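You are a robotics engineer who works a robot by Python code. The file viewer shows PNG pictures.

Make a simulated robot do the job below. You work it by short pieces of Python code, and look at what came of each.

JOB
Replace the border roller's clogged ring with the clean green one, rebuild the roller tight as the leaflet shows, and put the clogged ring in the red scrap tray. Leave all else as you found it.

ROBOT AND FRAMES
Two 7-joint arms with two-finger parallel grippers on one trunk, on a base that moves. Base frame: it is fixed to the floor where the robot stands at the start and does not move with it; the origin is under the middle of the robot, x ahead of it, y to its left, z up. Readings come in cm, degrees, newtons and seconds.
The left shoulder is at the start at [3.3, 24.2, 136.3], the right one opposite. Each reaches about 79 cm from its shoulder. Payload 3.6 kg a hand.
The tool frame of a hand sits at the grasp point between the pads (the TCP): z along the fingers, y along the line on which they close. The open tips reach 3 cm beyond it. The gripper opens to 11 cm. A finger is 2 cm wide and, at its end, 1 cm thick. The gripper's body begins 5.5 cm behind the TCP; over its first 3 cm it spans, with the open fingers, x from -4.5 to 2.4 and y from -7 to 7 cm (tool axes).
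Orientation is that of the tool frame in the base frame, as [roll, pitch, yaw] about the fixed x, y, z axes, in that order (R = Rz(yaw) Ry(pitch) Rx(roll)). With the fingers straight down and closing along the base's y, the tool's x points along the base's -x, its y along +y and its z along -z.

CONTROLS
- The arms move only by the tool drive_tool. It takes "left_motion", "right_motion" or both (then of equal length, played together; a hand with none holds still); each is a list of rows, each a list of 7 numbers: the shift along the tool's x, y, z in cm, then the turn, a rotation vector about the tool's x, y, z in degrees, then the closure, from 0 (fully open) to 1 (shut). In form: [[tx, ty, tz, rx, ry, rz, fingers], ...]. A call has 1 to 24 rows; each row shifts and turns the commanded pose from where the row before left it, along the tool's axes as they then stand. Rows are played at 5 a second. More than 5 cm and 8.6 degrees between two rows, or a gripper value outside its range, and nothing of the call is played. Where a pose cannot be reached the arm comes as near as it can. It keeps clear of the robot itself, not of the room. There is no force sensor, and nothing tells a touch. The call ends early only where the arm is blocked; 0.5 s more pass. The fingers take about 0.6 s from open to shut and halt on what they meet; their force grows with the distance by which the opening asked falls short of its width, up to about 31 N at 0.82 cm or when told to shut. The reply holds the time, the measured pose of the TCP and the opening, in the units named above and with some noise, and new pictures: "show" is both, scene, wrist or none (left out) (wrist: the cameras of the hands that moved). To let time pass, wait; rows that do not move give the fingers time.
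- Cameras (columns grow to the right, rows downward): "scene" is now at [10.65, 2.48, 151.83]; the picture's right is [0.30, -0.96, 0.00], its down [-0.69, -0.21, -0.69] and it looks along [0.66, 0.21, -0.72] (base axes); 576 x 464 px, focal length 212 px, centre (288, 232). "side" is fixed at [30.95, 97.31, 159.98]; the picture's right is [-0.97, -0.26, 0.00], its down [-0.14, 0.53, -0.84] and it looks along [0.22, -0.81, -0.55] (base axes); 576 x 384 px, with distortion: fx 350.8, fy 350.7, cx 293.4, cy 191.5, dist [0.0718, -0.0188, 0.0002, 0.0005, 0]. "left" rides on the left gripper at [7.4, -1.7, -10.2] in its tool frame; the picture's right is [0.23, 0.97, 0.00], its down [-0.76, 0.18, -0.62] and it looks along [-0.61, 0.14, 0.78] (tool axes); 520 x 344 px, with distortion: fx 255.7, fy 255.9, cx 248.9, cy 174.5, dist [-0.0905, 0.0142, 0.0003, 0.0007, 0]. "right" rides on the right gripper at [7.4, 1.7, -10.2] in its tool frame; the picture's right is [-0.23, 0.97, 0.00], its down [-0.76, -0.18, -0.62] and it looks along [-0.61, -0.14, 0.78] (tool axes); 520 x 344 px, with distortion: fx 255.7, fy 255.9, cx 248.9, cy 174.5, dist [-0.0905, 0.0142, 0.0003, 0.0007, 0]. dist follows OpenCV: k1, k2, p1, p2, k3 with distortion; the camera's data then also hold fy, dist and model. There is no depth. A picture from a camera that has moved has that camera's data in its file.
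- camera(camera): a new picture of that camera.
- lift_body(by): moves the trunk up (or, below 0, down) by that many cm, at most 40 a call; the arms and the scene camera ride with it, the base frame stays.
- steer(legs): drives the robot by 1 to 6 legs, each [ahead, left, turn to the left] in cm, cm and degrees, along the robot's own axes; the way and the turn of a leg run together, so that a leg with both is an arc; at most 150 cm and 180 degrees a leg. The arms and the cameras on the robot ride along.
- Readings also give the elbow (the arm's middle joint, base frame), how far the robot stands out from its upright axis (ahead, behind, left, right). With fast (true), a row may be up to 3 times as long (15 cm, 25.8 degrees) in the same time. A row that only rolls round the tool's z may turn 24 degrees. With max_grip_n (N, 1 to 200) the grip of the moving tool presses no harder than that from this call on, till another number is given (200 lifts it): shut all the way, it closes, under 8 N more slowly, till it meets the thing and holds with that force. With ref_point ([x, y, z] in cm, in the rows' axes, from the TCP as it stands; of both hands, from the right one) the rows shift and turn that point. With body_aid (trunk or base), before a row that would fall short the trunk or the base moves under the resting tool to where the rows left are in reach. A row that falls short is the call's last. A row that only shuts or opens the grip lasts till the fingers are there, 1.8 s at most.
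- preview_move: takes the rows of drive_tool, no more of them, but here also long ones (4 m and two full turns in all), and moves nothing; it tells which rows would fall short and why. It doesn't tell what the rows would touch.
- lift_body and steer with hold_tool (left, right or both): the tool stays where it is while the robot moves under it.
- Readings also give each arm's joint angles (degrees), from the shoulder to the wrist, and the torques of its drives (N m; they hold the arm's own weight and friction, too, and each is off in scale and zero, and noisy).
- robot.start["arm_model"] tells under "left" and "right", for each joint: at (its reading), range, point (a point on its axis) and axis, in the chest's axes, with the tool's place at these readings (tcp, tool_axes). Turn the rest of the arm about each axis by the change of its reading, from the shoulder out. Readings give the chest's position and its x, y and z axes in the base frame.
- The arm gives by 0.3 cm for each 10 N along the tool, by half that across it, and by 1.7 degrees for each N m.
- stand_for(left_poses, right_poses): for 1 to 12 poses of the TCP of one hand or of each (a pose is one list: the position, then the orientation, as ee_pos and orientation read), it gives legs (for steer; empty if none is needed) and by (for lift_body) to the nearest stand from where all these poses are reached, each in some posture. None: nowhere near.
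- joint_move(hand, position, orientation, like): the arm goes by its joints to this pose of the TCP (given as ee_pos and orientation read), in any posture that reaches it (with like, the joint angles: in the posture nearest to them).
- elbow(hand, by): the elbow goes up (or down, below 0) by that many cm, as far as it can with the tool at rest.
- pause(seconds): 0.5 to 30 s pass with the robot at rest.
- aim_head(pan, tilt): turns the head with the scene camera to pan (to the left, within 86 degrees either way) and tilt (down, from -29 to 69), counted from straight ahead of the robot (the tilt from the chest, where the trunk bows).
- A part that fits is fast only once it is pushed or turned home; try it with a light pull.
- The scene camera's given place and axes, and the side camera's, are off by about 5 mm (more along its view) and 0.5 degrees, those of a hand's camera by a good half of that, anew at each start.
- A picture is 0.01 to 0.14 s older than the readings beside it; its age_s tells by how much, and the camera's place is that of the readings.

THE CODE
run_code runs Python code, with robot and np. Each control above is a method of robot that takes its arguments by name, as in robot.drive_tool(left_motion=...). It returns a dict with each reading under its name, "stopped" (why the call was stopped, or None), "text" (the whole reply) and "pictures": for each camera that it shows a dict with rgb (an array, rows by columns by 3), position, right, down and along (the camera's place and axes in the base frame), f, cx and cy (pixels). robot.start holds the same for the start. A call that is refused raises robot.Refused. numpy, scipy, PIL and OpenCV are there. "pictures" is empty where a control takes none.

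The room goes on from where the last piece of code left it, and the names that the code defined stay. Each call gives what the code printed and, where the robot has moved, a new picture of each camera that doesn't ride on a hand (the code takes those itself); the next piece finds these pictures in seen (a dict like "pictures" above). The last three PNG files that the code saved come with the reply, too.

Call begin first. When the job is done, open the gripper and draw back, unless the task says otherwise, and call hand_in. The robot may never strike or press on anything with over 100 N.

Request:
begin()

```text
The code runs in /workdir/runs/start0.
clock: 0.0
left_ee_pos: [36.61, 38.38, 138.87]
left_orientation: [-179.9, 0.3, -179.9]
left_gripper_width: 10.99
left_joint angles: [-11.1, 124.3, 29.5, 102.4, 163.9, -115.7, 65.3]
left_joint torques: [9.16, 9.73, 4.74, -3.54, -0.08, -0.01, 0.07]
left_elbow: [9.98, 49.42, 154.16]
right_ee_pos: [34.92, -0.3, 135.67]
right_orientation: [180.0, -0.1, -179.9]
right_gripper_width: 10.97
right_joint angles: [123.0, 13.7, -90.7, 98.5, -96.0, 112.5, -131.6]
right_joint torques: [12.13, 1.81, 6.29, -2.37, 0.13, 0.02, -0.04]
right_elbow: [29.95, -28.9, 152.05]
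trunk travel left (down, up): [-47.7, 28.6]
robot x, y, heading: [0.05, 0.19, -0.2]
stands out: [42.4, 31.2, 56.9, 33.8]
chest position: [1.3, -0.0, 136.46]
chest axes: [[0.9994, 0.0, -0.036], [0.0, 1.0, -0.0002], [0.036, 0.0002, 0.9994]]
head pan, tilt: [17.2, 46.0]
at 0 s; pictures: scene, side
```

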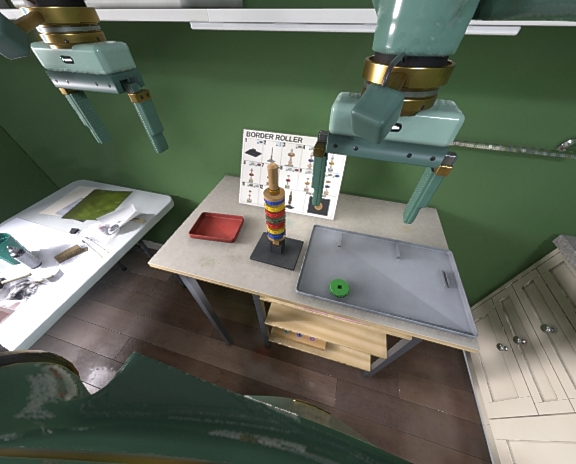

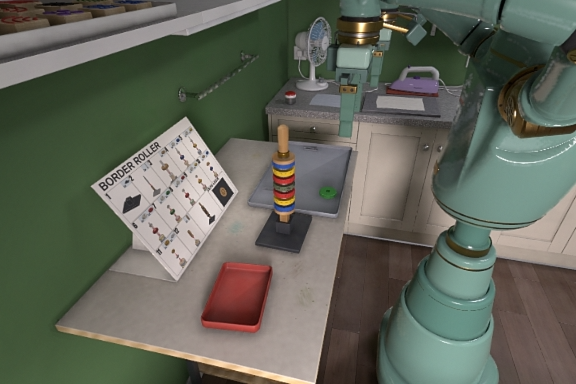

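```python
from PIL import Image
import cv2, json
print(robot.start.keys())
print(robot.start['arm_model'])
def save(img,name,scale=1,crop=None):
    im=Image.fromarray(np.asarray(img).astype(np.uint8))
    if crop: im=im.crop(crop)
    if scale!=1: im=im.resize((int(im.width*scale),int(im.height*scale)),Image.BICUBIC)
    im.save(name)
r=robot.camera(camera='side'); s=r['pictures']['side']
print({k:v for k,v in s.items() if k!='rgb'})
save(s['rgb'],'a.png',4,(80,100,360,300))
r=robot.camera(camera='scene'); s=r['pictures']['scene']
print({k:v for k,v in s.items() if k!='rgb'})
save(s['rgb'],'b.png',4,(170,110,490,350))
r=robot.camera(camera='right'); s=r['pictures']['right']
print({k:v for k,v in s.items() if k!='rgb'})
save(s['rgb'],'c.png',2)
print(r.keys())
```

```text
dict_keys(['stopped', 'text', 'clock', 'left_ee_pos', 'left_orientation', 'left_gripper_width', 'left_joint angles', 'left_joint torques', 'left_elbow', 'right_ee_pos', 'right_orientation', 'right_gripper_width', 'right_joint angles', 'right_joint torques', 'right_elbow', 'trunk travel left (down, up)', 'robot x, y, heading', 'stands out', 'chest position', 'chest axes', 'head pan, tilt', 'pictures', 'arm_model'])
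{'left': {'at': [-11.09, 124.25, 29.53, 102.38, 163.86, -115.72, 65.33], 'range': [[-66.0, 170.0], [-23.0, 147.0], [-147.0, 147.0], [2.0, 144.0], [-164.0, 164.0], [-164.0, 164.0], [-172.0, 172.0]], 'point': [[1.95, 17.34, 0.03], [1.95, 24.15, 0.03], [2.96, 31.88, 5.2], [8.04, 49.12, 17.95], [17.11, 47.17, 20.67], [34.49, 38.4, 22.79], [34.69, 38.4, 17.3]], 'axis': [[0.0, -1.0, -0.0002], [0.9814, 0.0, -0.1921], [-0.1081, -0.8265, -0.5525], [0.3455, 0.4899, -0.8004], [-0.8873, 0.4482, -0.1087], [-0.8047, -0.3633, 0.4695], [-0.0381, -0.0009, 0.9993]], 'slides': [False, False, False, False, False, False, False], 'tcp': [35.21, 38.41, 3.81], 'tool_axes': [[-0.9993, -0.0018, -0.0381], [-0.0018, 1.0, 0.0009], [0.0381, 0.0009, -0.9993]]}, 'right': {'at': [123.0, 13.7, -90.66, 98.47, -95.99, 112.49, -131.61], 'range': [[-66.0, 170.0], [-23.0, 147.0], [-147.0, 147.0], [2.0, 144.0], [-164.0, 164.0], [-164.0, 164.0], [-172.0, 172.0]], 'point': [[1.95, -17.39, 0.02], [1.95, -24.19, 0.02], [9.57, -26.41, 4.98], [27.96, -28.75, 16.89], [31.16, -19.84, 18.84], [32.78, -0.34, 19.63], [32.97, -0.34, 14.13]], 'axis': [[0.0, -1.0, -0.0002], [0.545, 0.0001, -0.8384], [0.8146, -0.2369, 0.5294], [-0.5427, 0.0111, 0.8399], [0.0826, 0.9958, 0.0403], [-0.6295, 0.5756, -0.5219], [0.0347, 0.0008, -0.9994]], 'slides': [False, False, False, False, False, False, False], 'tcp': [33.44, -0.32, 0.64], 'tool_axes': [[-0.9994, 0.0003, -0.0347], [0.0003, 1.0, 0.0008], [0.0347, 0.0008, -0.9994]]}}
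{'position': array([ 30.95,  97.31, 159.98]), 'right': array([-0.9661, -0.2582,  0.    ]), 'down': array([-0.1417,  0.5302, -0.836 ]), 'along': array([ 0.2158, -0.8076, -0.5488]), 'f': 350.8, 'cx': 293.4, 'cy': 191.5, 'fy': 350.7, 'dist': array([ 0.0718, -0.0188,  0.0002,  0.0005,  0.    ]), 'model': 'radial', 'age_s': 0.081}
{'position': array([ 10.65,   2.48, 151.83]), 'right': array([ 2.954e-01, -9.554e-01,  1.000e-04]), 'down': array([-0.6871, -0.2125, -0.6948]), 'along': array([ 0.6638,  0.2052, -0.7192]), 'f': 212.1, 'cx': 288.0, 'cy': 232.0, 'age_s': 0.106}
{'position': array([ 27.59,   1.46, 146.01]), 'right': array([ 0.2273,  0.9739, -0.0013]), 'down': array([ 0.763 , -0.1773,  0.6215]), 'along': array([ 0.605 , -0.1423, -0.7834]), 'f': 255.7, 'cx': 248.9, 'cy': 174.5, 'fy': 255.9, 'dist': array([-0.0905,  0.0142,  0.0003,  0.0007,  0.    ]), 'model': 'radial', 'age_s': 0.097}
dict_keys(['stopped', 'text', 'taken', 'pictures'])
at 0 s; pictures: a.png, b.png, c.png
```

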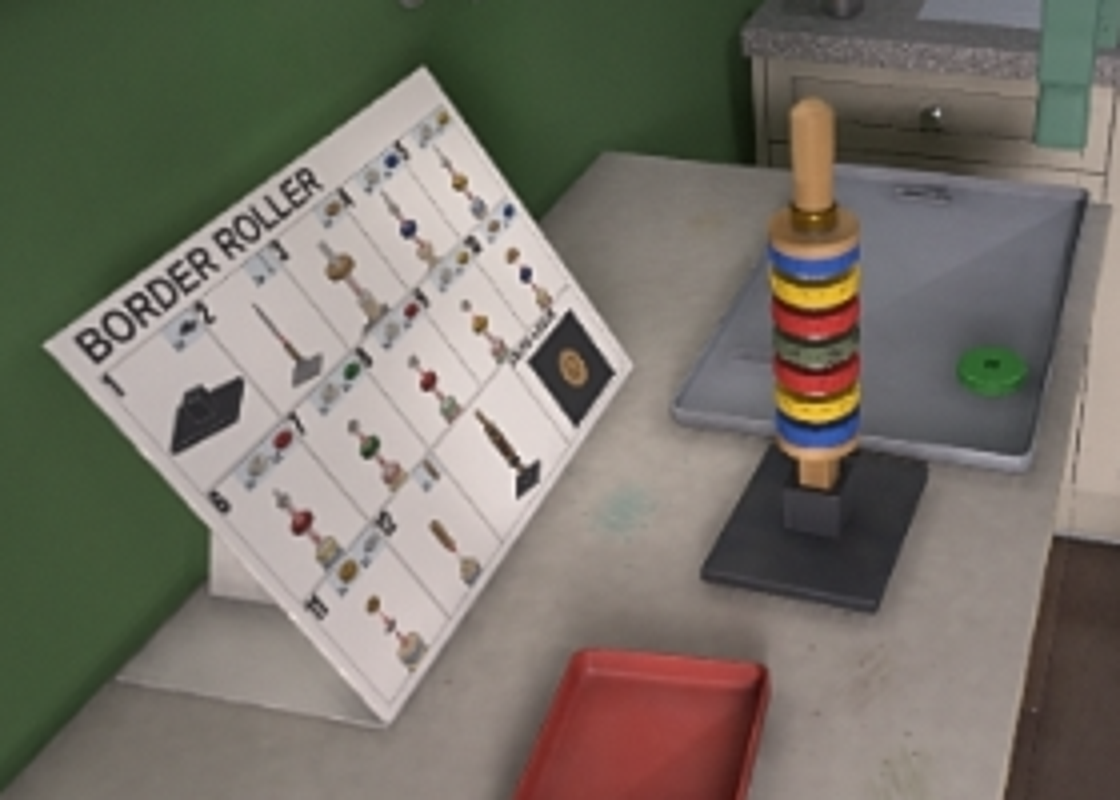

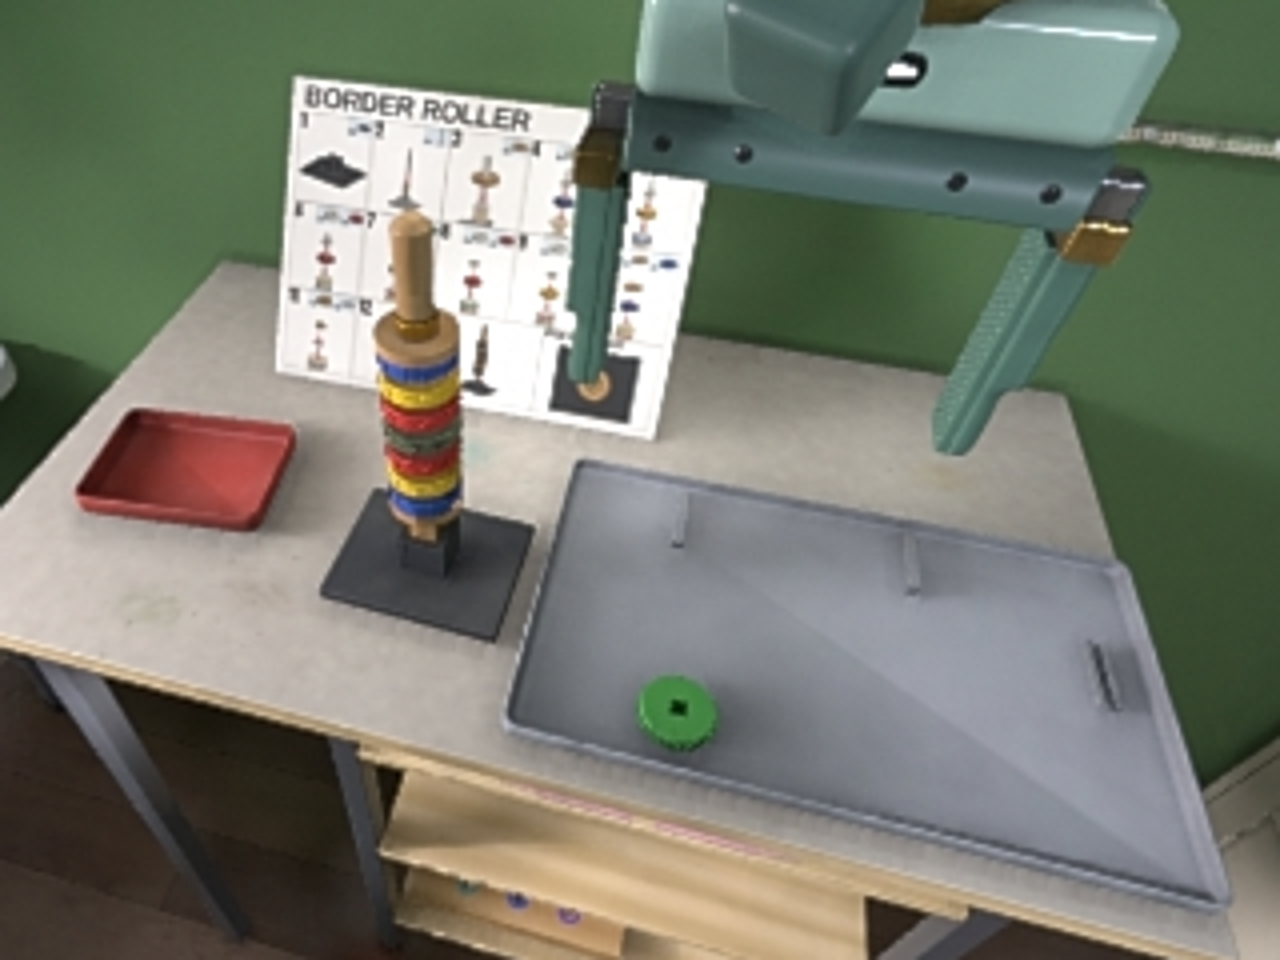

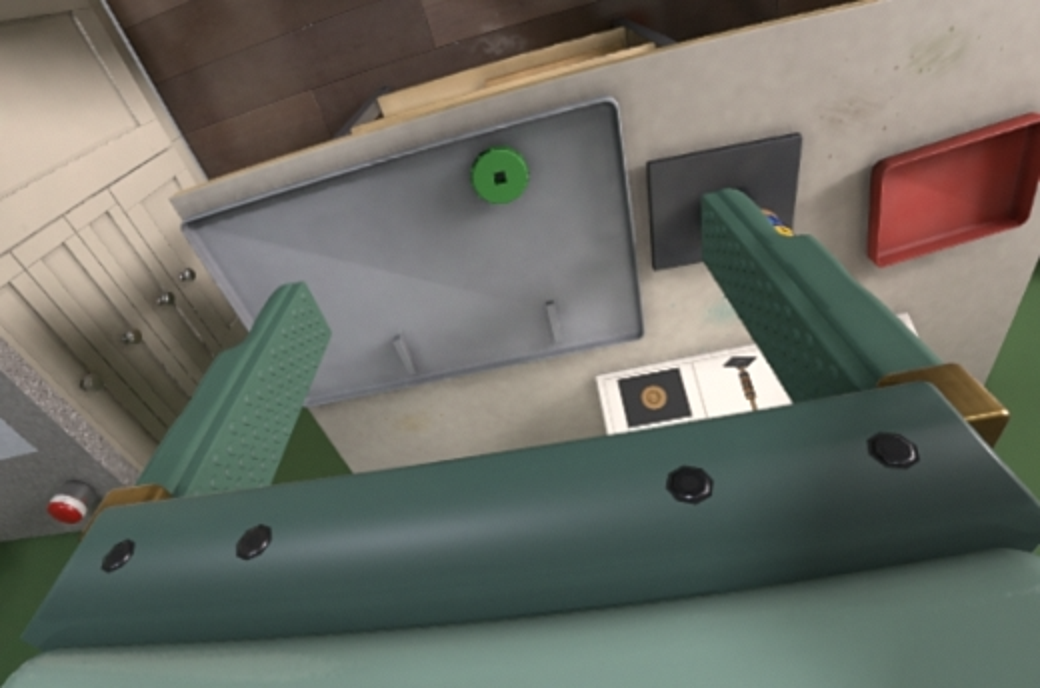

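```python
from scipy.spatial.transform import Rotation as Rot
def Kd(c):
    K=np.array([[c['f'],0,c['cx']],[0,c.get('fy',c['f']),c['cy']],[0,0,1.]])
    d=np.array(c.get('dist',np.zeros(5)),float)
    return K,d
def Rc(c): return np.array([c['right'],c['down'],c['along']],float)
def ray(c,u,v):
    K,d=Kd(c)
    p=cv2.undistortPointsIter(np.array([[[u,v]]],float),K,d,None,None,(cv2.TERM_CRITERIA_COUNT|cv2.TERM_CRITERIA_EPS,50,1e-9))[0,0]
    w=Rc(c).T@np.array([p[0],p[1],1.]); return np.array(c['position'],float),w/np.linalg.norm(w)
def proj(c,P):
    K,d=Kd(c); P=np.atleast_2d(np.array(P,float))
    Q=(P-np.array(c['position']))@Rc(c).T
    return cv2.projectPoints(Q,np.zeros(3),np.zeros(3),K,d)[0][:,0,:]
def tri(*obs):
    A=np.zeros((3,3));b=np.zeros(3);rs=[]
    for c,u,v in obs:
        o,w=ray(c,u,v);M=np.eye(3)-np.outer(w,w);A+=M;b+=M@o;rs.append((o,M))
    p=np.linalg.solve(A,b)
    return p.round(2),[round(float(np.linalg.norm(M@(p-o))),2) for o,M in rs]
def onz(c,u,v,z):
    o,w=ray(c,u,v);return o+w*(z-o[2])/w[2]
def cam(n): return robot.camera(camera=n)['pictures'][n]
S0=cam('scene');D0=cam('side');R0=cam('right')
sc=lambda x,y:(S0,170+x/4-.5,110+y/4-.5)
sd=lambda x,y:(D0,80+x/4-.5,100+y/4-.5)
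rr=lambda x,y:(R0,x/2-.5,y/2-.5)
print('top',tri(sc(412,218),sd(813,102)))
print('green',tri(sc(678,707),sd(992,364),rr(500,178)))
print('plate near left',tri(sc(321,593),sd(876,604),rr(799,135)))
print('plate near right',tri(sc(495,634),sd(928,463),rr(649,161)))
print('plate far left',tri(sc(375,492),sd(703,572)))
print('leaf TL',tri(sc(296,76),sd(44,345)))
print('leaf BL',tri(sc(276,372),sd(388,724)))
print('leaf BR',tri(sc(656,438),sd(633,366),rr(597,377)))
print('tray NL',tri(sc(508,722),sd(1028,460),rr(612,101)))
print('tray FL',tri(sc(580,462),sd(673,410),rr(641,335)))
print('red FR',tri(sc(295,425),sd(578,652),rr(878,262)))
print('red NR',tri(sc(255,520),sd(768,665),rr(878,163)))
print('nut',tri(sc(416,325),sd(814,215)))
```

```text
top (array([ 54.39,  19.93, 126.51]), [0.13, 0.13])
green (array([45.71, -2.55, 94.77]), [0.43, 0.21, 0.28])
plate near left (array([48.11, 27.85, 93.89]), [0.47, 0.14, 0.37])
plate near right (array([47.74, 12.43, 94.69]), [0.63, 0.17, 0.67])
plate far left (array([60.77, 27.87, 93.94]), [0.23, 0.23])
leaf TL (array([ 89.98,  45.77, 119.21]), [0.41, 0.41])
leaf BL (array([75.04, 45.36, 93.4 ]), [0.28, 0.28])
leaf BR (array([76.03,  3.84, 93.6 ]), [0.59, 0.32, 0.28])
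tray NL (array([40.84,  9.41, 94.34]), [0.58, 0.37, 0.24])
tray FL (array([69.73, 10.21, 94.26]), [0.52, 0.18, 0.36])
red FR (array([65.05, 38.41, 95.24]), [0.9, 0.16, 0.84])
red NR (array([52.8 , 36.28, 94.98]), [0.72, 0.22, 0.89])
nut (array([ 54.4 ,  20.07, 118.84]), [0.09, 0.09])
at 0 s; pictures: none, as the robot has not moved
```

```python
ST=dict(robot.start)
GR={'left':0.0,'right':0.0}
def upd(r):
    for k,v in r.items():
        if k not in('pictures','text'): ST[k]=v
    if r.get('stopped'): print('STOPPED:',r['stopped'])
    return r
def eul(o): return Rot.from_euler('xyz',o,degrees=True).as_matrix()
def toeul(R): return Rot.from_matrix(R).as_euler('xyz',degrees=True)
def pose(h): return np.array(ST[h+'_ee_pos'],float),eul(ST[h+'_orientation'])
def frame(z,x):
    z=np.array(z,float);z/=np.linalg.norm(z);x=np.array(x,float);x-=z*(x@z);x/=np.linalg.norm(x)
    return np.array([x,np.cross(z,x),z]).T
def rows_to(p0,R0,p1,R1,g,step=3.0,rstep=7.0,n=None):
    p1=np.array(p1,float)
    rv=Rot.from_matrix(R0.T@R1).as_rotvec()
    if n is None: n=max(1,int(np.ceil(np.linalg.norm(p1-p0)/step)),int(np.ceil(np.degrees(np.linalg.norm(rv))/rstep)))
    rows=[];R=R0;dR=Rot.from_rotvec(rv/n).as_matrix()
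    for i in range(n):
        rows.append([*(R.T@(p1-p0)/n),*np.degrees(rv/n),g]);R=R@dR
    return [[float(v) for v in r] for r in rows]
def play(h,rows,**kw):
    for i in range(0,len(rows),24):
        r=upd(robot.drive_tool(**{h+'_motion':rows[i:i+24]},**kw))
        if r.get('stopped'): print(r['text'][:600]);break
    GR[h]=rows[-1][6]
    return r
def goto(h,p,R=None,g=None,step=3.0,rstep=7.0,v=True,**kw):
    p0,R0_=pose(h)
    if R is None:R=R0_
    if g is None:g=GR[h]
    r=play(h,rows_to(p0,R0_,p,R,g,step,rstep),**kw)
    if v: stat(h,p,R)
    return r
def stat(h,p=None,R=None):
    p1,R1=pose(h)
    s=f"{h} p={p1.round(2)} o={ST[h+'_orientation']} w={ST[h+'_gripper_width']} q={ST[h+'_joint angles']} el={ST[h+'_elbow']}"
    if p is not None: s+=f" err={(p1-np.array(p)).round(2)} {np.degrees(Rot.from_matrix(R1@R.T).as_rotvec()).round(1)}"
    print(s)
def prev(h,p,R):
    p0,R0_=pose(h)
    print(robot.preview_move(**{h+'_motion':rows_to(p0,R0_,p,R,GR[h],5,8.5)[:24]})['text'])
# shelf
for z in (148,150,152):
    print(z,onz(D0,0,92,z).round(1),onz(D0,255,2,z).round(1),onz(D0,100,58,z).round(1))
r=upd(robot.aim_head(pan=10,tilt=10)); S1=r['pictures']['scene']
save(S1['rgb'],'a.png',2); save(D0['rgb'],'b.png',2)
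print(r['text'])
```

```text
148 [ 69.4  69.5 148. ] [ 75.8 -23.2 148. ] [ 70.5  53.9 148. ]
150 [ 63.   74.1 150. ] [ 68.3  -3.1 150. ] [ 63.9  61.1 150. ]
152 [ 56.6  78.8 152. ] [ 60.8  17.  152. ] [ 57.3  68.4 152. ]
clock: 1.4
left_ee_pos: [36.61, 38.38, 138.87]
left_orientation: [-179.9, 0.3, -179.9]
left_gripper_width: 10.99
left_joint angles: [-11.1, 124.3, 29.5, 102.4, 163.9, -115.7, 65.3]
left_joint torques: [8.99, 9.56, 4.58, -3.5, -0.15, -0.02, 0.09]
left_elbow: [9.98, 49.42, 154.16]
right_ee_pos: [34.92, -0.3, 135.67]
right_orientation: [180.0, -0.1, -179.9]
right_gripper_width: 10.97
right_joint angles: [123.0, 13.7, -90.7, 98.5, -96.0, 112.5, -131.6]
right_joint torques: [12.09, 2.18, 6.21, -2.5, 0.08, -0.05, -0.06]
right_elbow: [29.95, -28.9, 152.05]
trunk travel left (down, up): [-47.7, 28.6]
robot x, y, heading: [0.05, 0.19, -0.2]
stands out: [42.4, 31.2, 56.9, 33.8]
chest position: [1.3, -0.0, 136.46]
chest axes: [[0.9994, 0.0, -0.036], [0.0, 1.0, -0.0002], [0.036, 0.0002, 0.9994]]
head pan, tilt: [10.0, 9.9]
at 1 s; pictures: scene, side, a.png, b.png
```

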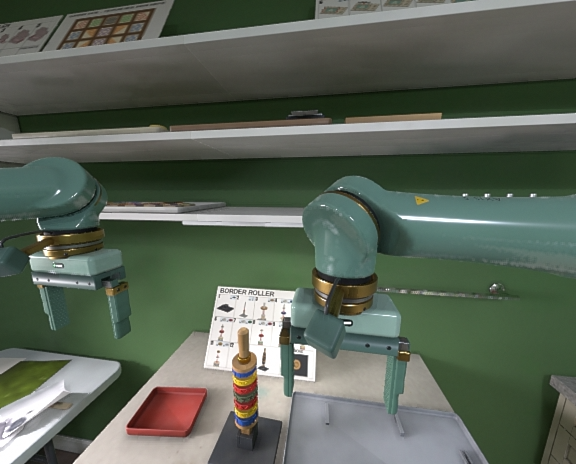

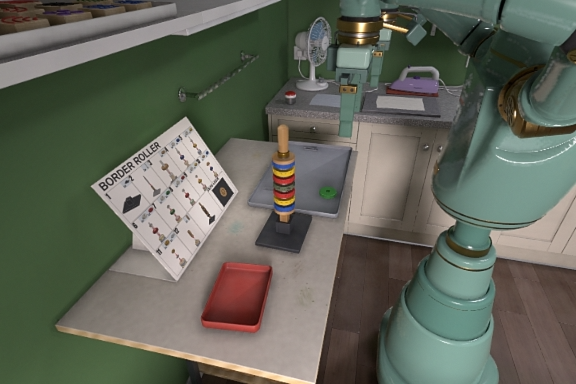

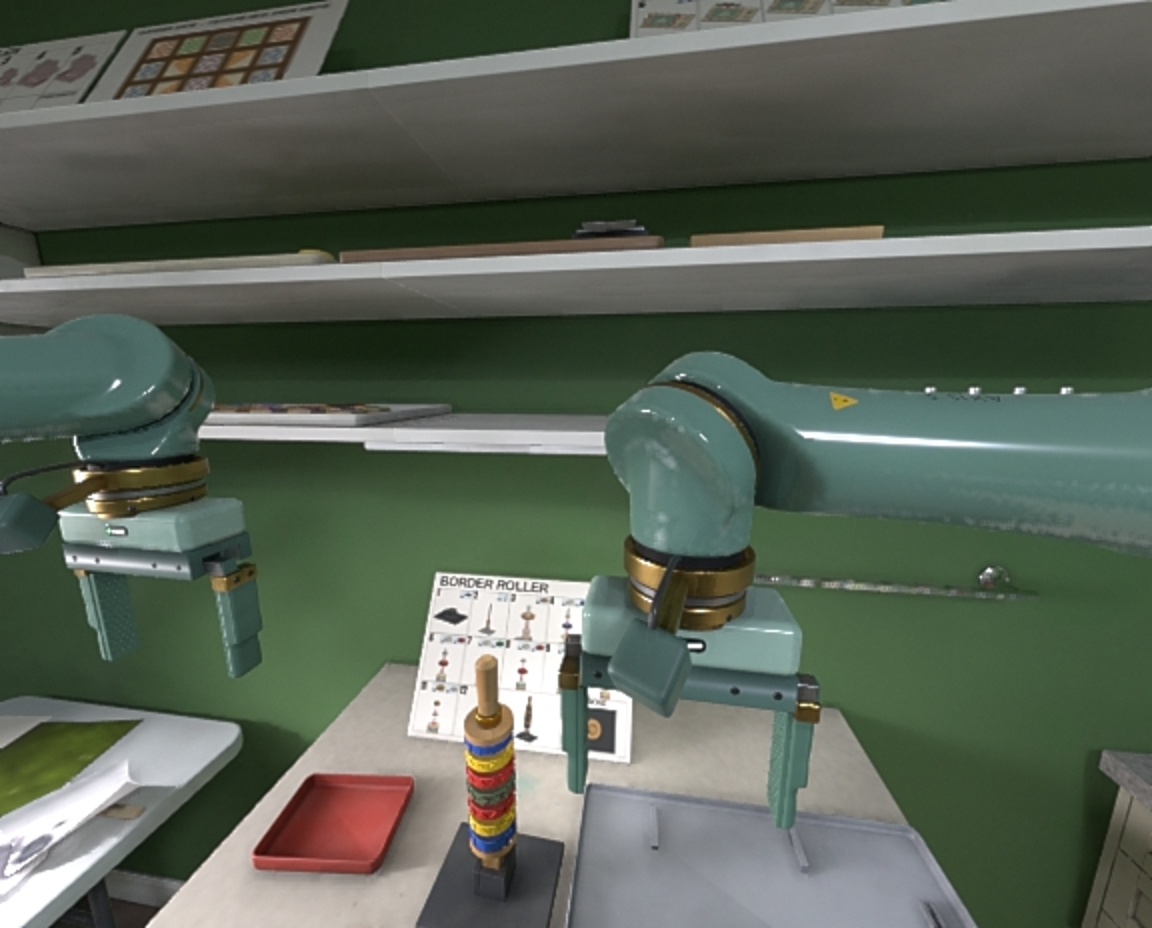

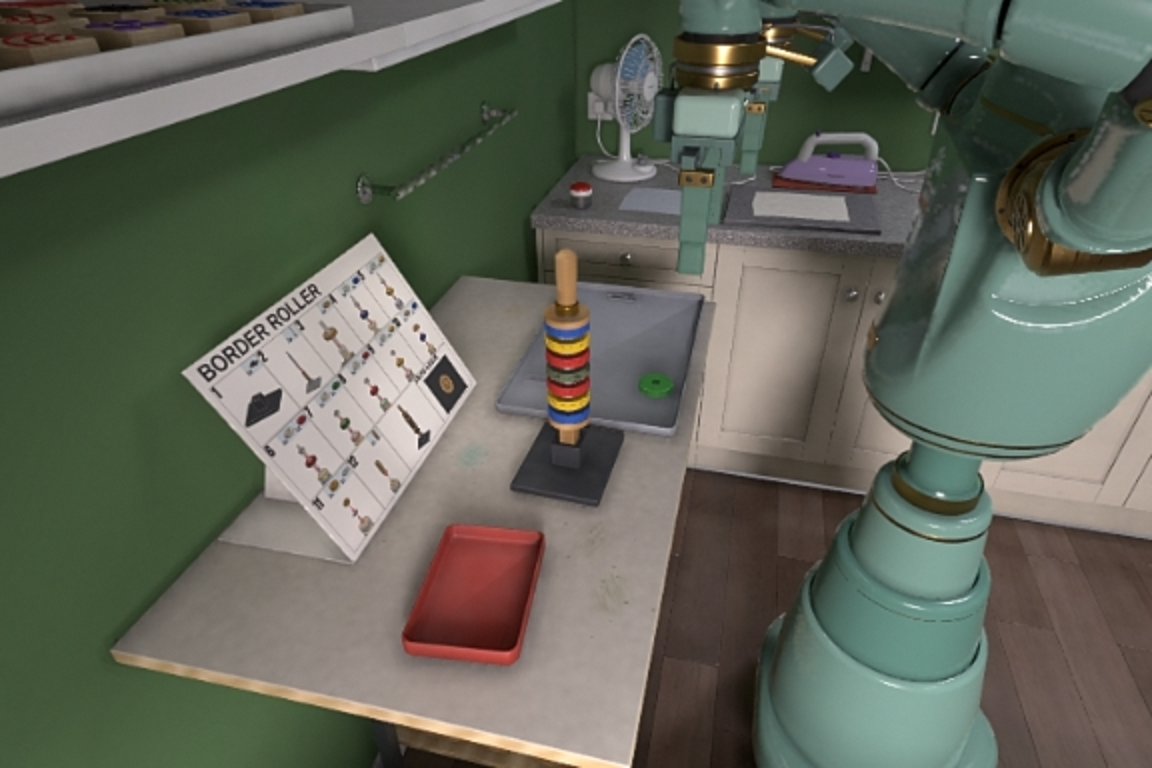

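```python
print(tri((S1,364/2,446/2),(D0,378/2,68/2)))
print(tri((S1,355/2,422/2),(D0,350/2,25/2)))
upd(robot.aim_head(pan=15,tilt=42))
def Rpitch(a,yaw=0):
    # fingers a deg below horizontal toward yaw; camera below/behind
    z=np.array([np.cos(np.radians(a)),0,-np.sin(np.radians(a))]);x=np.array([-np.sin(np.radians(a)),0,-np.cos(np.radians(a))])
    return Rot.from_euler('z',yaw,degrees=True).as_matrix()@frame(z,x)
prev('left',[72,38,116],Rpitch(55,-5))
prev('right',[70,6,116],Rpitch(55,20))
```

```text
(array([ 64.  ,  40.46, 149.7 ]), [0.32, 0.32])
(array([ 64.83,  42.13, 152.93]), [0.3, 0.3])
left hand would fall short: row 8, 9 (row 8: joint 1, 2 at its end (1 is at the shoulder); short by 1.9 cm and 2.0 degrees; another posture of the arm reaches the last pose; with body_aid the robot looks for a place from which the rows are in reach)
right hand would fall short: row 9 (row 9: joint 7 at its end (1 is at the shoulder); short by 3.6 cm and 3.0 degrees; the last pose is in reach with the trunk moved by -15.0 cm; with body_aid the robot looks for a place from which the rows are in reach)
at 3 s; pictures: scene, side
```

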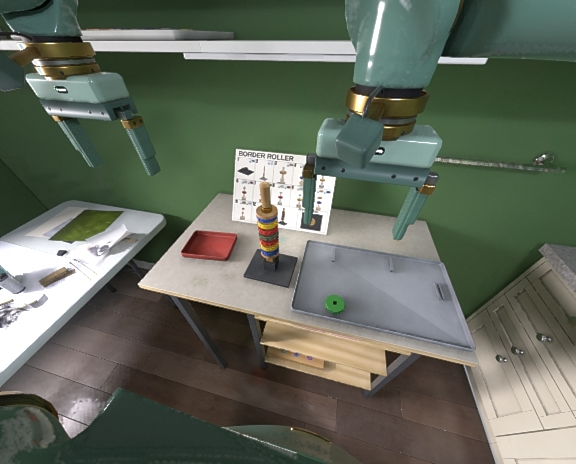

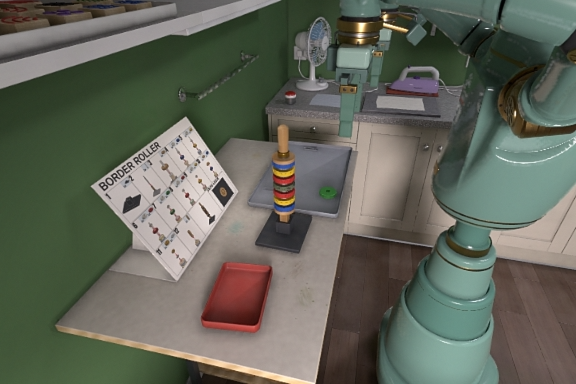

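```python
AM=robot.start['arm_model']
from scipy.optimize import least_squares
def chest(): return np.array(ST['chest position'],float),np.array(ST['chest axes'],float).T
def fk(h,q,ch=None,pts=False):
    m=AM[h];c,C=ch if ch is not None else chest()
    R=np.eye(3);t=np.zeros(3);P=[]
    for i in range(7):
        a=np.array(m['axis'][i]);a=a/np.linalg.norm(a);p=np.array(m['point'][i])
        P.append(c+C@(R@p+t))
        Ri=Rot.from_rotvec(a*np.radians(q[i]-m['at'][i])).as_matrix()
        t=R@(p-Ri@p)+t;R=R@Ri
    pos=c+C@(R@np.array(m['tcp'])+t);RR=C@R@np.array(m['tool_axes']).T
    return (pos,RR,np.array(P)) if pts else (pos,RR)
for h in('left','right'):
    p,R,P=fk(h,ST[h+'_joint angles'],pts=True);print(p,toeul(R),P.round(1))
def ik(h,p,R,q0,ch=None,w=0.003):
    rg=np.array(AM[h]['range']);q0=np.clip(q0,rg[:,0]+1,rg[:,1]-1)
    def f(q):
        a,B=fk(h,q,ch);return np.r_[a-p,np.degrees(Rot.from_matrix(B@R.T).as_rotvec())*0.3,(q-q0)*w]
    s=least_squares(f,q0,bounds=(rg[:,0],rg[:,1]),max_nfev=60)
    return s.x,np.linalg.norm(s.fun[:6])
def iks(h,p,R,n=20,ch=None,seed=0):
    rg=np.array(AM[h]['range']);rs=np.random.RandomState(seed);out=[]
    for i in range(n):
        q,e=ik(h,np.array(p,float),R,rs.uniform(rg[:,0]*.8,rg[:,1]*.8),ch,w=0.0005)
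        if e<0.2: out.append((min(np.min(q-rg[:,0]),np.min(rg[:,1]-q)),q))
    out.sort(key=lambda a:-a[0])
    for mg,q in out[:8]: print(round(mg),q.round(0),'elbow',fk(h,q,ch,True)[2][3].round(0))
    return out
import time;t=time.time()
o=iks('left',[66,39,118],Rpitch(55,-5));print()
o=iks('right',[62,2,118],Rpitch(55,25));print(time.time()-t)
```

```text
[ 36.61716227  38.38844954 138.97951746] [ 1.79950539e+02  6.52007849e-02 -1.79931909e+02] [[  3.2  17.3 136.4]
 [  3.2  24.2 136.4]
 [  4.4  31.9 141.6]
 [ 10.   49.1 154.1]
 [ 19.2  47.2 156.5]
 [ 36.6  38.4 158. ]
 [ 36.6  38.4 152.5]]
[ 34.7397302   -0.3358113  135.86910037] [-1.79978025e+02 -8.00339908e-02  1.79972553e+02] [[  3.2 -17.4 136.4]
 [  3.2 -24.2 136.4]
 [ 11.  -26.4 141.1]
 [ 29.9 -28.7 152.3]
 [ 33.1 -19.8 154.2]
 [ 34.8  -0.3 154.9]
 [ 34.8  -0.3 149.4]]
61 [ 68.  41. -47.  63.  81. -82.  30.] elbow [ 27.  43. 128.]
60 [ 63.  37. -34.  63.  75. -88.  28.] elbow [ 27.  41. 126.]
58 [ 62.  35. -29.  63.  72. -90.  28.] elbow [ 27.  41. 125.]
53 [ 59.  30. -18.  63.  66. -95.  25.] elbow [ 28.  39. 124.]
52 [ 59.  29. -17.  63.  65. -96.  25.] elbow [ 28.  39. 124.]
50 [ 58.  27. -13.  63.  62. -98.  23.] elbow [ 28.  38. 123.]
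47 [  58.   24.   -7.   63.   59. -100.   22.] elbow [ 29.  36. 123.]
36 [  58.   13.   12.   63.   44. -105.   13.] elbow [ 30.  32. 122.]

25 [ 69.   2. -54.  66.  66. -92.  52.] elbow [ 33. -23. 126.]
23 [ 104.    4. -118.   66. -105.   50. -149.] elbow [ 34. -24. 142.]
23 [ 67.  -0. -50.  66.  63. -95.  51.] elbow [ 32. -22. 125.]
22 [ 66.  -1. -47.  66.  61. -96.  50.] elbow [ 32. -21. 124.]
18 [ 63.  -5. -40.  66.  56. -99.  47.] elbow [ 31. -20. 123.]
14 [  91.    8.  -94.   66. -130.   67. -158.] elbow [ 35. -26. 136.]
12 [  58.  -11.  -28.   66.   47. -103.   41.] elbow [ 30. -17. 122.]
12 [  58.  -11.  -27.   66.   46. -103.   40.] elbow [ 30. -17. 122.]
6.268771648406982
at 3 s; pictures: none, as the robot has not moved
```

```python
def jm(h,p,R,like=None):
    kw={} if like is None else {'like':[float(v) for v in like]}
    r=upd(robot.joint_move(hand=h,position=[float(v) for v in p],orientation=[float(v) for v in toeul(R)],**kw));stat(h,p,R);return r
q,e=ik('left',np.array([42,47,130.]),Rpitch(55,-5),np.array([50,50,-40,100,80,-90,30.]));print(q.round(),e)
jm('left',[42,47,130],Rpitch(55,-5),q)
goto('left',[62,42,122],Rpitch(55,-15))
L1=cam('left');save(L1['rgb'][::-1,::-1],'a.png',2.5)
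```

```text
[  19.   72.   16.  114.  113. -114.   51.] 0.00549706293503834
left p=[ 42.03  47.13 130.12] o=[-179.9, 35.1, 175.1] w=10.99 q=[0.6, 83.8, 25.9, 113.3, 113.4, -97.3, 45.9] el=[6.04, 55.2, 133.28] err=[0.03 0.13 0.12] [-0.1 -0.1  0. ]
left p=[ 61.77  42.04 121.79] o=[179.7, 34.8, 164.9] w=10.99 q=[-59.9, 130.5, 41.1, 70.6, 133.6, -43.9, 2.3] el=[23.56, 46.41, 144.66] err=[-0.23  0.04 -0.21] [0.3 0.1 0.1]
at 7 s; pictures: scene, side, a.png
```

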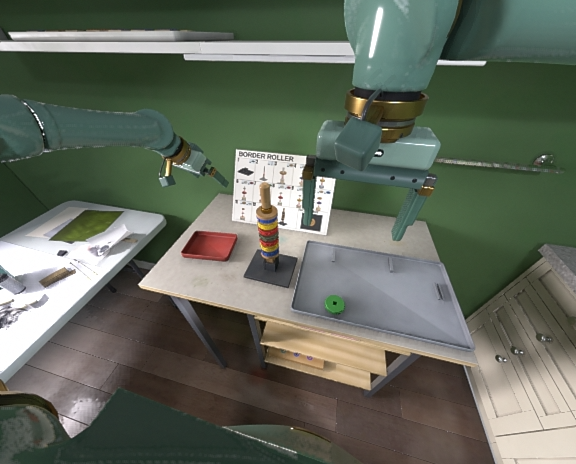

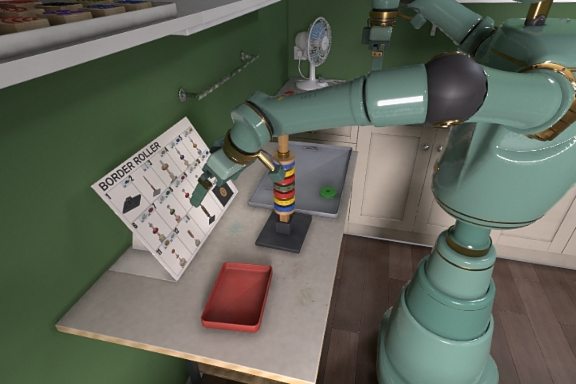

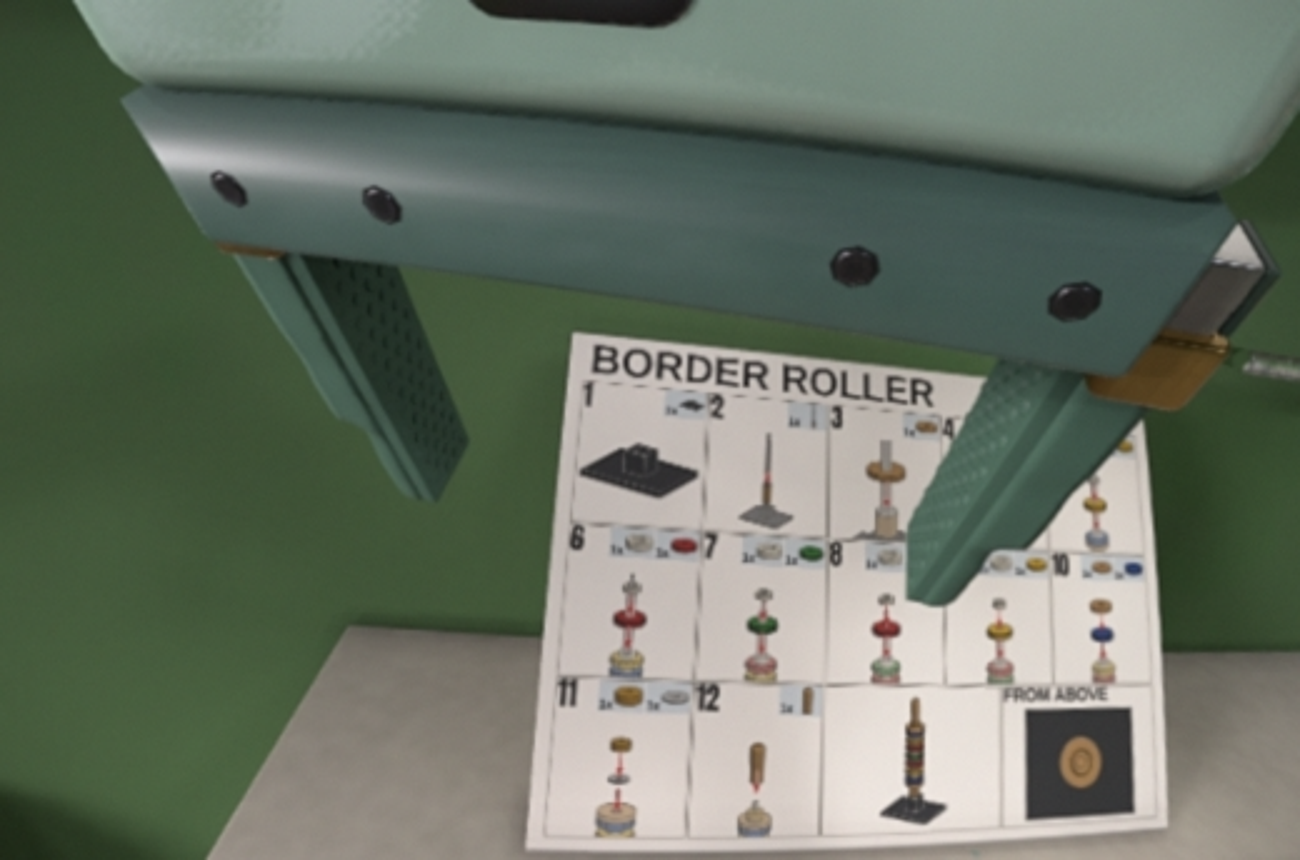

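```python
prev('left',[73,38,116],Rpitch(50,-10))
upd(robot.lift_body(by=-8));stat('left');stat('right')
prev('left',[73,38,114],Rpitch(50,-10))
```

```text
left hand would fall short: row 2, 3 (row 2: joint 1, 2, 5 at its end (1 is at the shoulder); short by 1.9 cm and 1.0 degrees; another posture of the arm reaches the last pose; with body_aid the robot looks for a place from which the rows are in reach)
left p=[ 61.91  41.77 113.86] o=[179.8, 34.8, 164.8] w=10.99 q=[-55.1, 128.1, 40.3, 75.3, 129.6, -43.6, 5.7] el=[23.76, 47.52, 137.13]
right p=[ 34.71  -0.35 127.89] o=[180.0, 0.0, -179.9] w=10.97 q=[127.6, 14.1, -92.1, 101.3, -92.1, 109.1, -128.6] el=[30.72, -28.87, 145.52]
left hand would fall short: row 3 (row 3: joint 1, 2 at its end (1 is at the shoulder); short by 2.2 cm and 1.0 degrees; another posture of the arm reaches the last pose; with body_aid the robot looks for a place from which the rows are in reach)
at 8 s; pictures: scene, side
```

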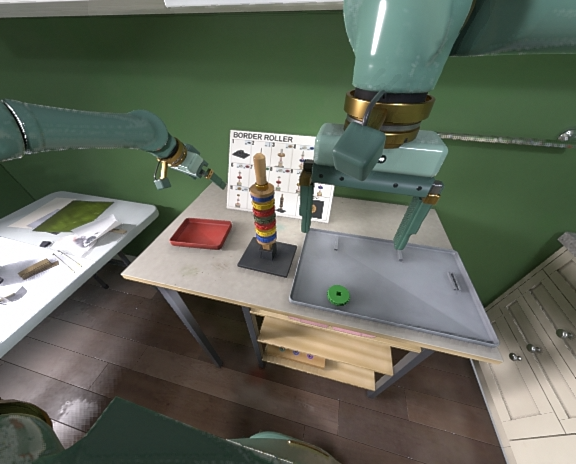

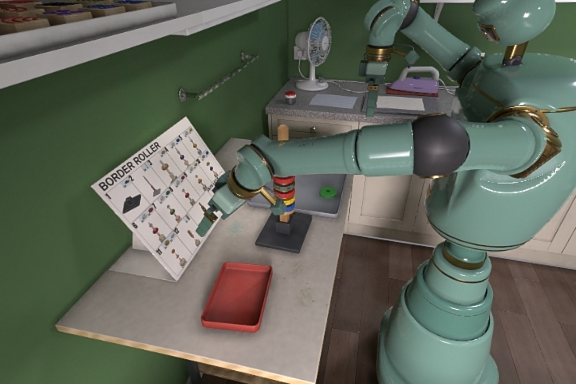

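```python
goto('left',[56,48,122],Rpitch(55,-5))
q,e=ik('left',np.array([56,48,122.]),Rpitch(55,-5),np.array([68,41,-47,80,81,-82,30.]));print(q.round(),e)
jm('left',[56,48,122],Rpitch(55,-5),q)
prev('left',[73,38,114],Rpitch(50,-10))
```

```text
left p=[ 56.33  48.25 121.93] o=[-179.7, 35.0, 175.2] w=10.99 q=[-33.3, 118.8, 31.0, 83.6, 125.9, -56.2, 19.9] el=[16.41, 50.76, 139.76] err=[ 0.33  0.25 -0.07] [-0.2  0.   0. ]
[ 73.  66. -43.  85. 103. -99.  37.] 0.0012964016867872742
left p=[ 56.    47.99 121.96] o=[-179.9, 34.9, 175.0] w=10.99 q=[73.2, 65.5, -42.0, 84.6, 103.7, -99.1, 37.0] el=[18.96, 51.96, 124.91] err=[ 0.   -0.01 -0.04] [-0.1  0.1 -0.1]
every row is in reach
at 13 s; pictures: scene, side
```

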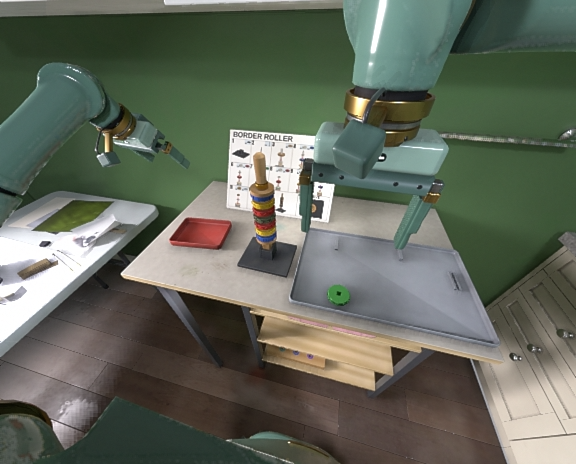

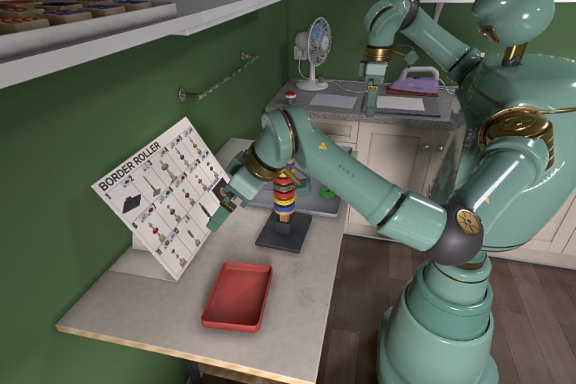

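```python
def avg(n,k=3):
    cs=[cam(n) for i in range(k)];c=dict(cs[-1]);c['rgb']=np.mean([a['rgb'] for a in cs],0).round().astype(np.uint8);return c
goto('left',[75,37,115],Rpitch(50,-5))
L2=avg('left');save(L2['rgb'][::-1,::-1],'a.png',3,(60,90,520,344))
goto('left',[73,37,108],Rpitch(55,-5))
L3=avg('left');save(L3['rgb'][::-1,::-1],'b.png',3,(60,90,520,344))
```

```text
left p=[ 74.95  37.2  115.11] o=[-180.0, 40.1, 174.9] w=10.99 q=[86.9, 22.9, -46.3, 26.1, 75.7, -71.4, 10.4] el=[34.41, 34.46, 126.42] err=[-0.05  0.2   0.11] [-0.  -0.1 -0.1]
left p=[ 73.33  36.98 107.83] o=[-179.9, 35.1, 175.0] w=10.99 q=[79.2, 24.3, -46.3, 30.6, 74.6, -71.3, 12.8] el=[33.32, 35.25, 122.49] err=[ 0.33 -0.02 -0.17] [-0.1 -0.1 -0.1]
at 18 s; pictures: scene, side, a.png, b.png
```

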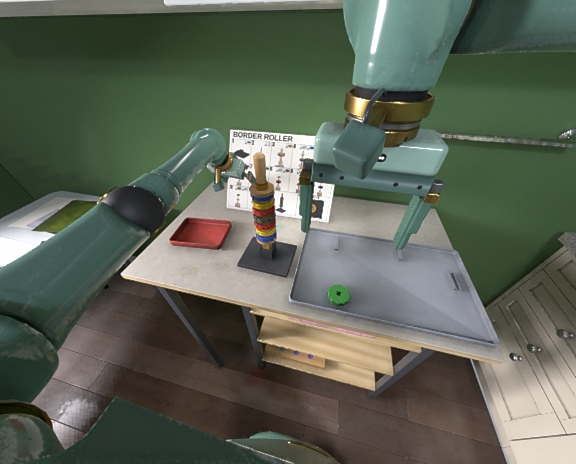

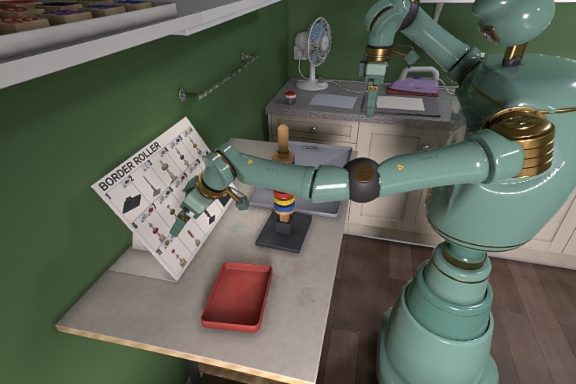

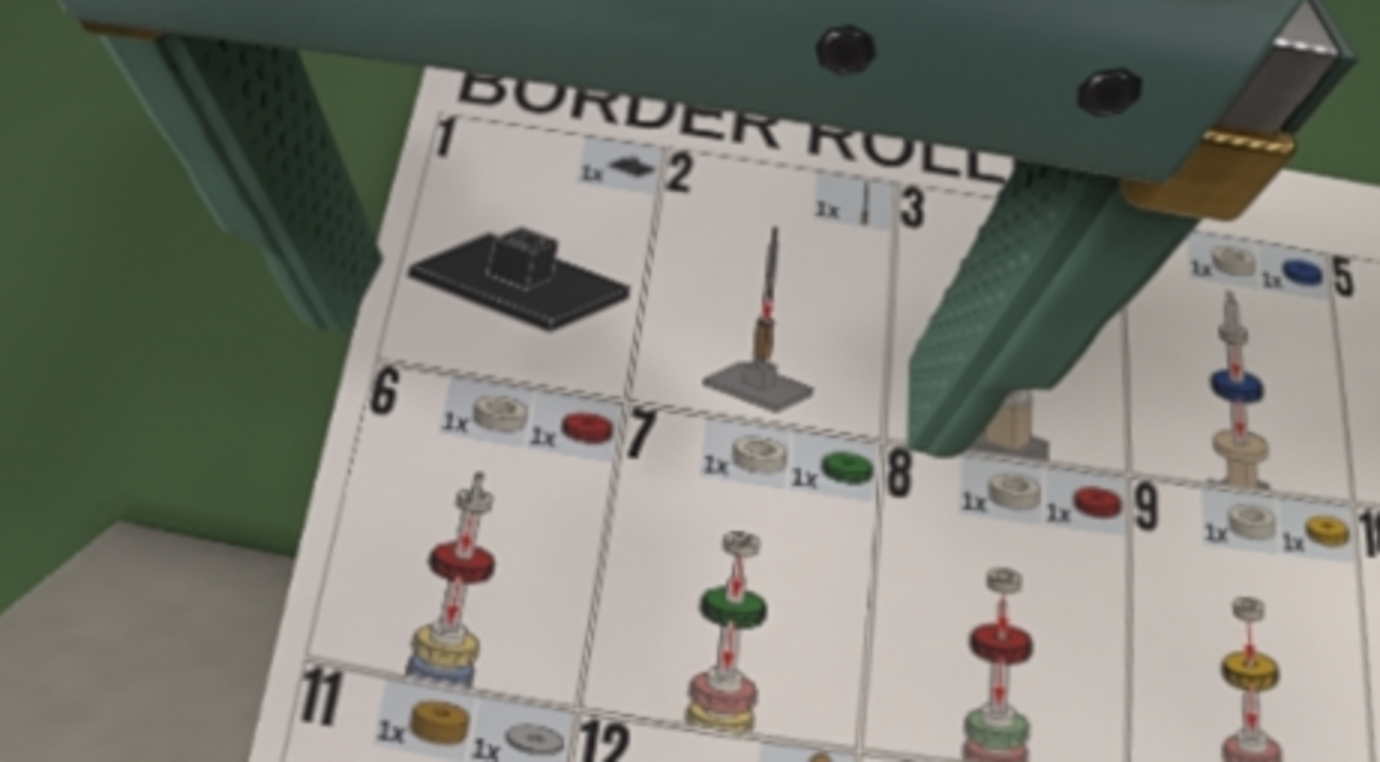

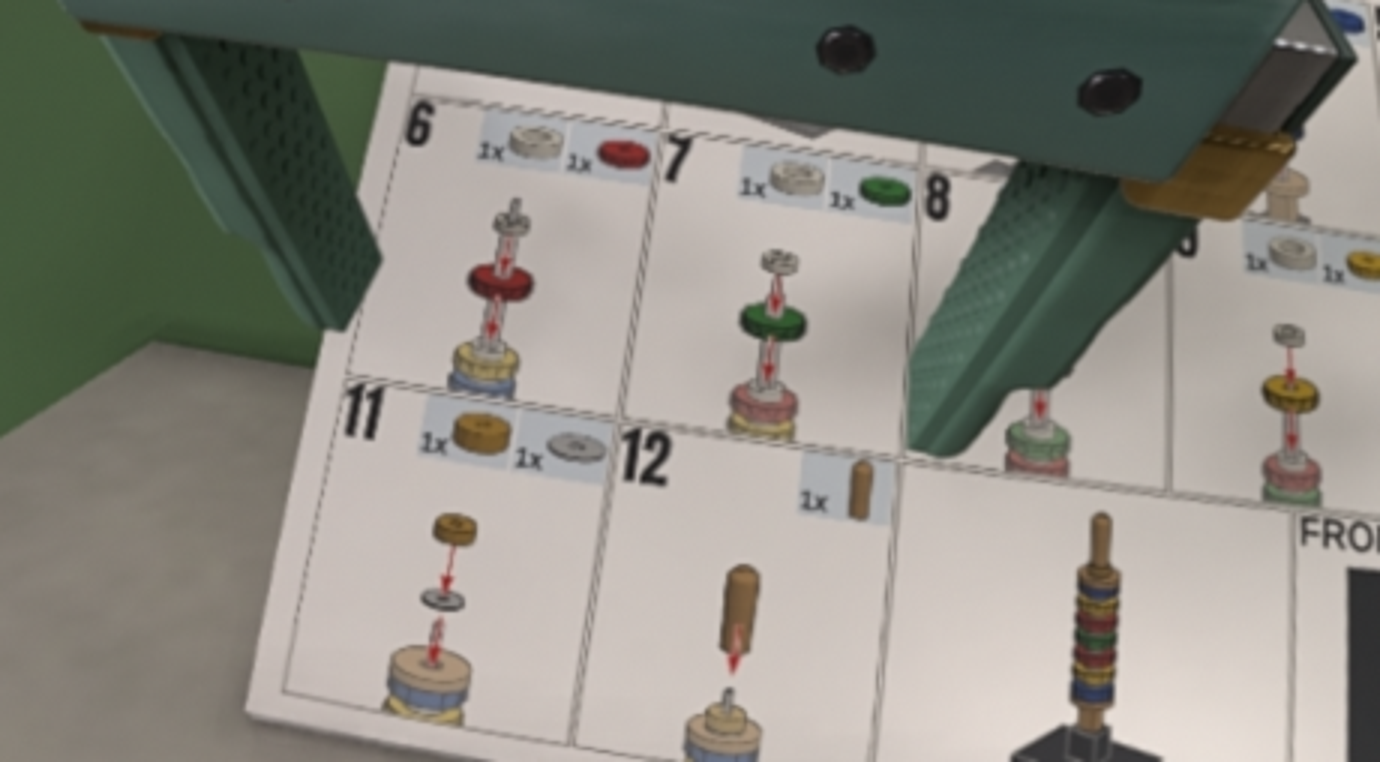

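```python
goto('left',[71,36,113],Rpitch(52,-35))
L4=avg('left');save(L4['rgb'][::-1,::-1],'a.png',4,(180,90,500,344))
goto('left',[62,46,118],Rpitch(52,-30))
goto('left',[47,46,122],Rpitch(45,-45))
goto('left',[46,33,118],Rpitch(40,-55))
L5=avg('left');save(L5['rgb'][::-1,::-1],'b.png',2.5)
```

```text
left p=[ 71.    35.79 113.  ] o=[179.9, 38.2, 145.1] w=10.99 q=[81.5, 27.2, -36.2, 30.9, 93.2, -87.1, -17.9] el=[32.75, 37.08, 124.25] err=[ 0.   -0.21  0.  ] [-0.1 -0.2  0.2]
left p=[ 61.81  45.88 118.26] o=[180.0, 37.9, 149.8] w=10.99 q=[72.3, 50.6, -33.5, 60.8, 107.2, -99.4, -0.9] el=[24.69, 47.39, 122.79] err=[-0.19 -0.12  0.26] [ 0.1  0.1 -0.2]
left p=[ 46.93  46.22 121.97] o=[179.9, 44.8, 135.1] w=10.99 q=[41.9, 82.5, -18.3, 92.2, 138.4, -88.5, -13.0] el=[10.25, 55.08, 126.21] err=[-0.07  0.22 -0.03] [0.2 0.1 0.2]
left p=[ 45.92  32.68 118.27] o=[179.9, 49.9, 125.3] w=10.99 q=[37.6, 77.0, -21.9, 111.2, 128.4, -72.0, -11.5] el=[11.26, 54.14, 123.12] err=[-0.08 -0.32  0.27] [0.1 0.  0.4]
at 24 s; pictures: scene, side, a.png, b.png
```

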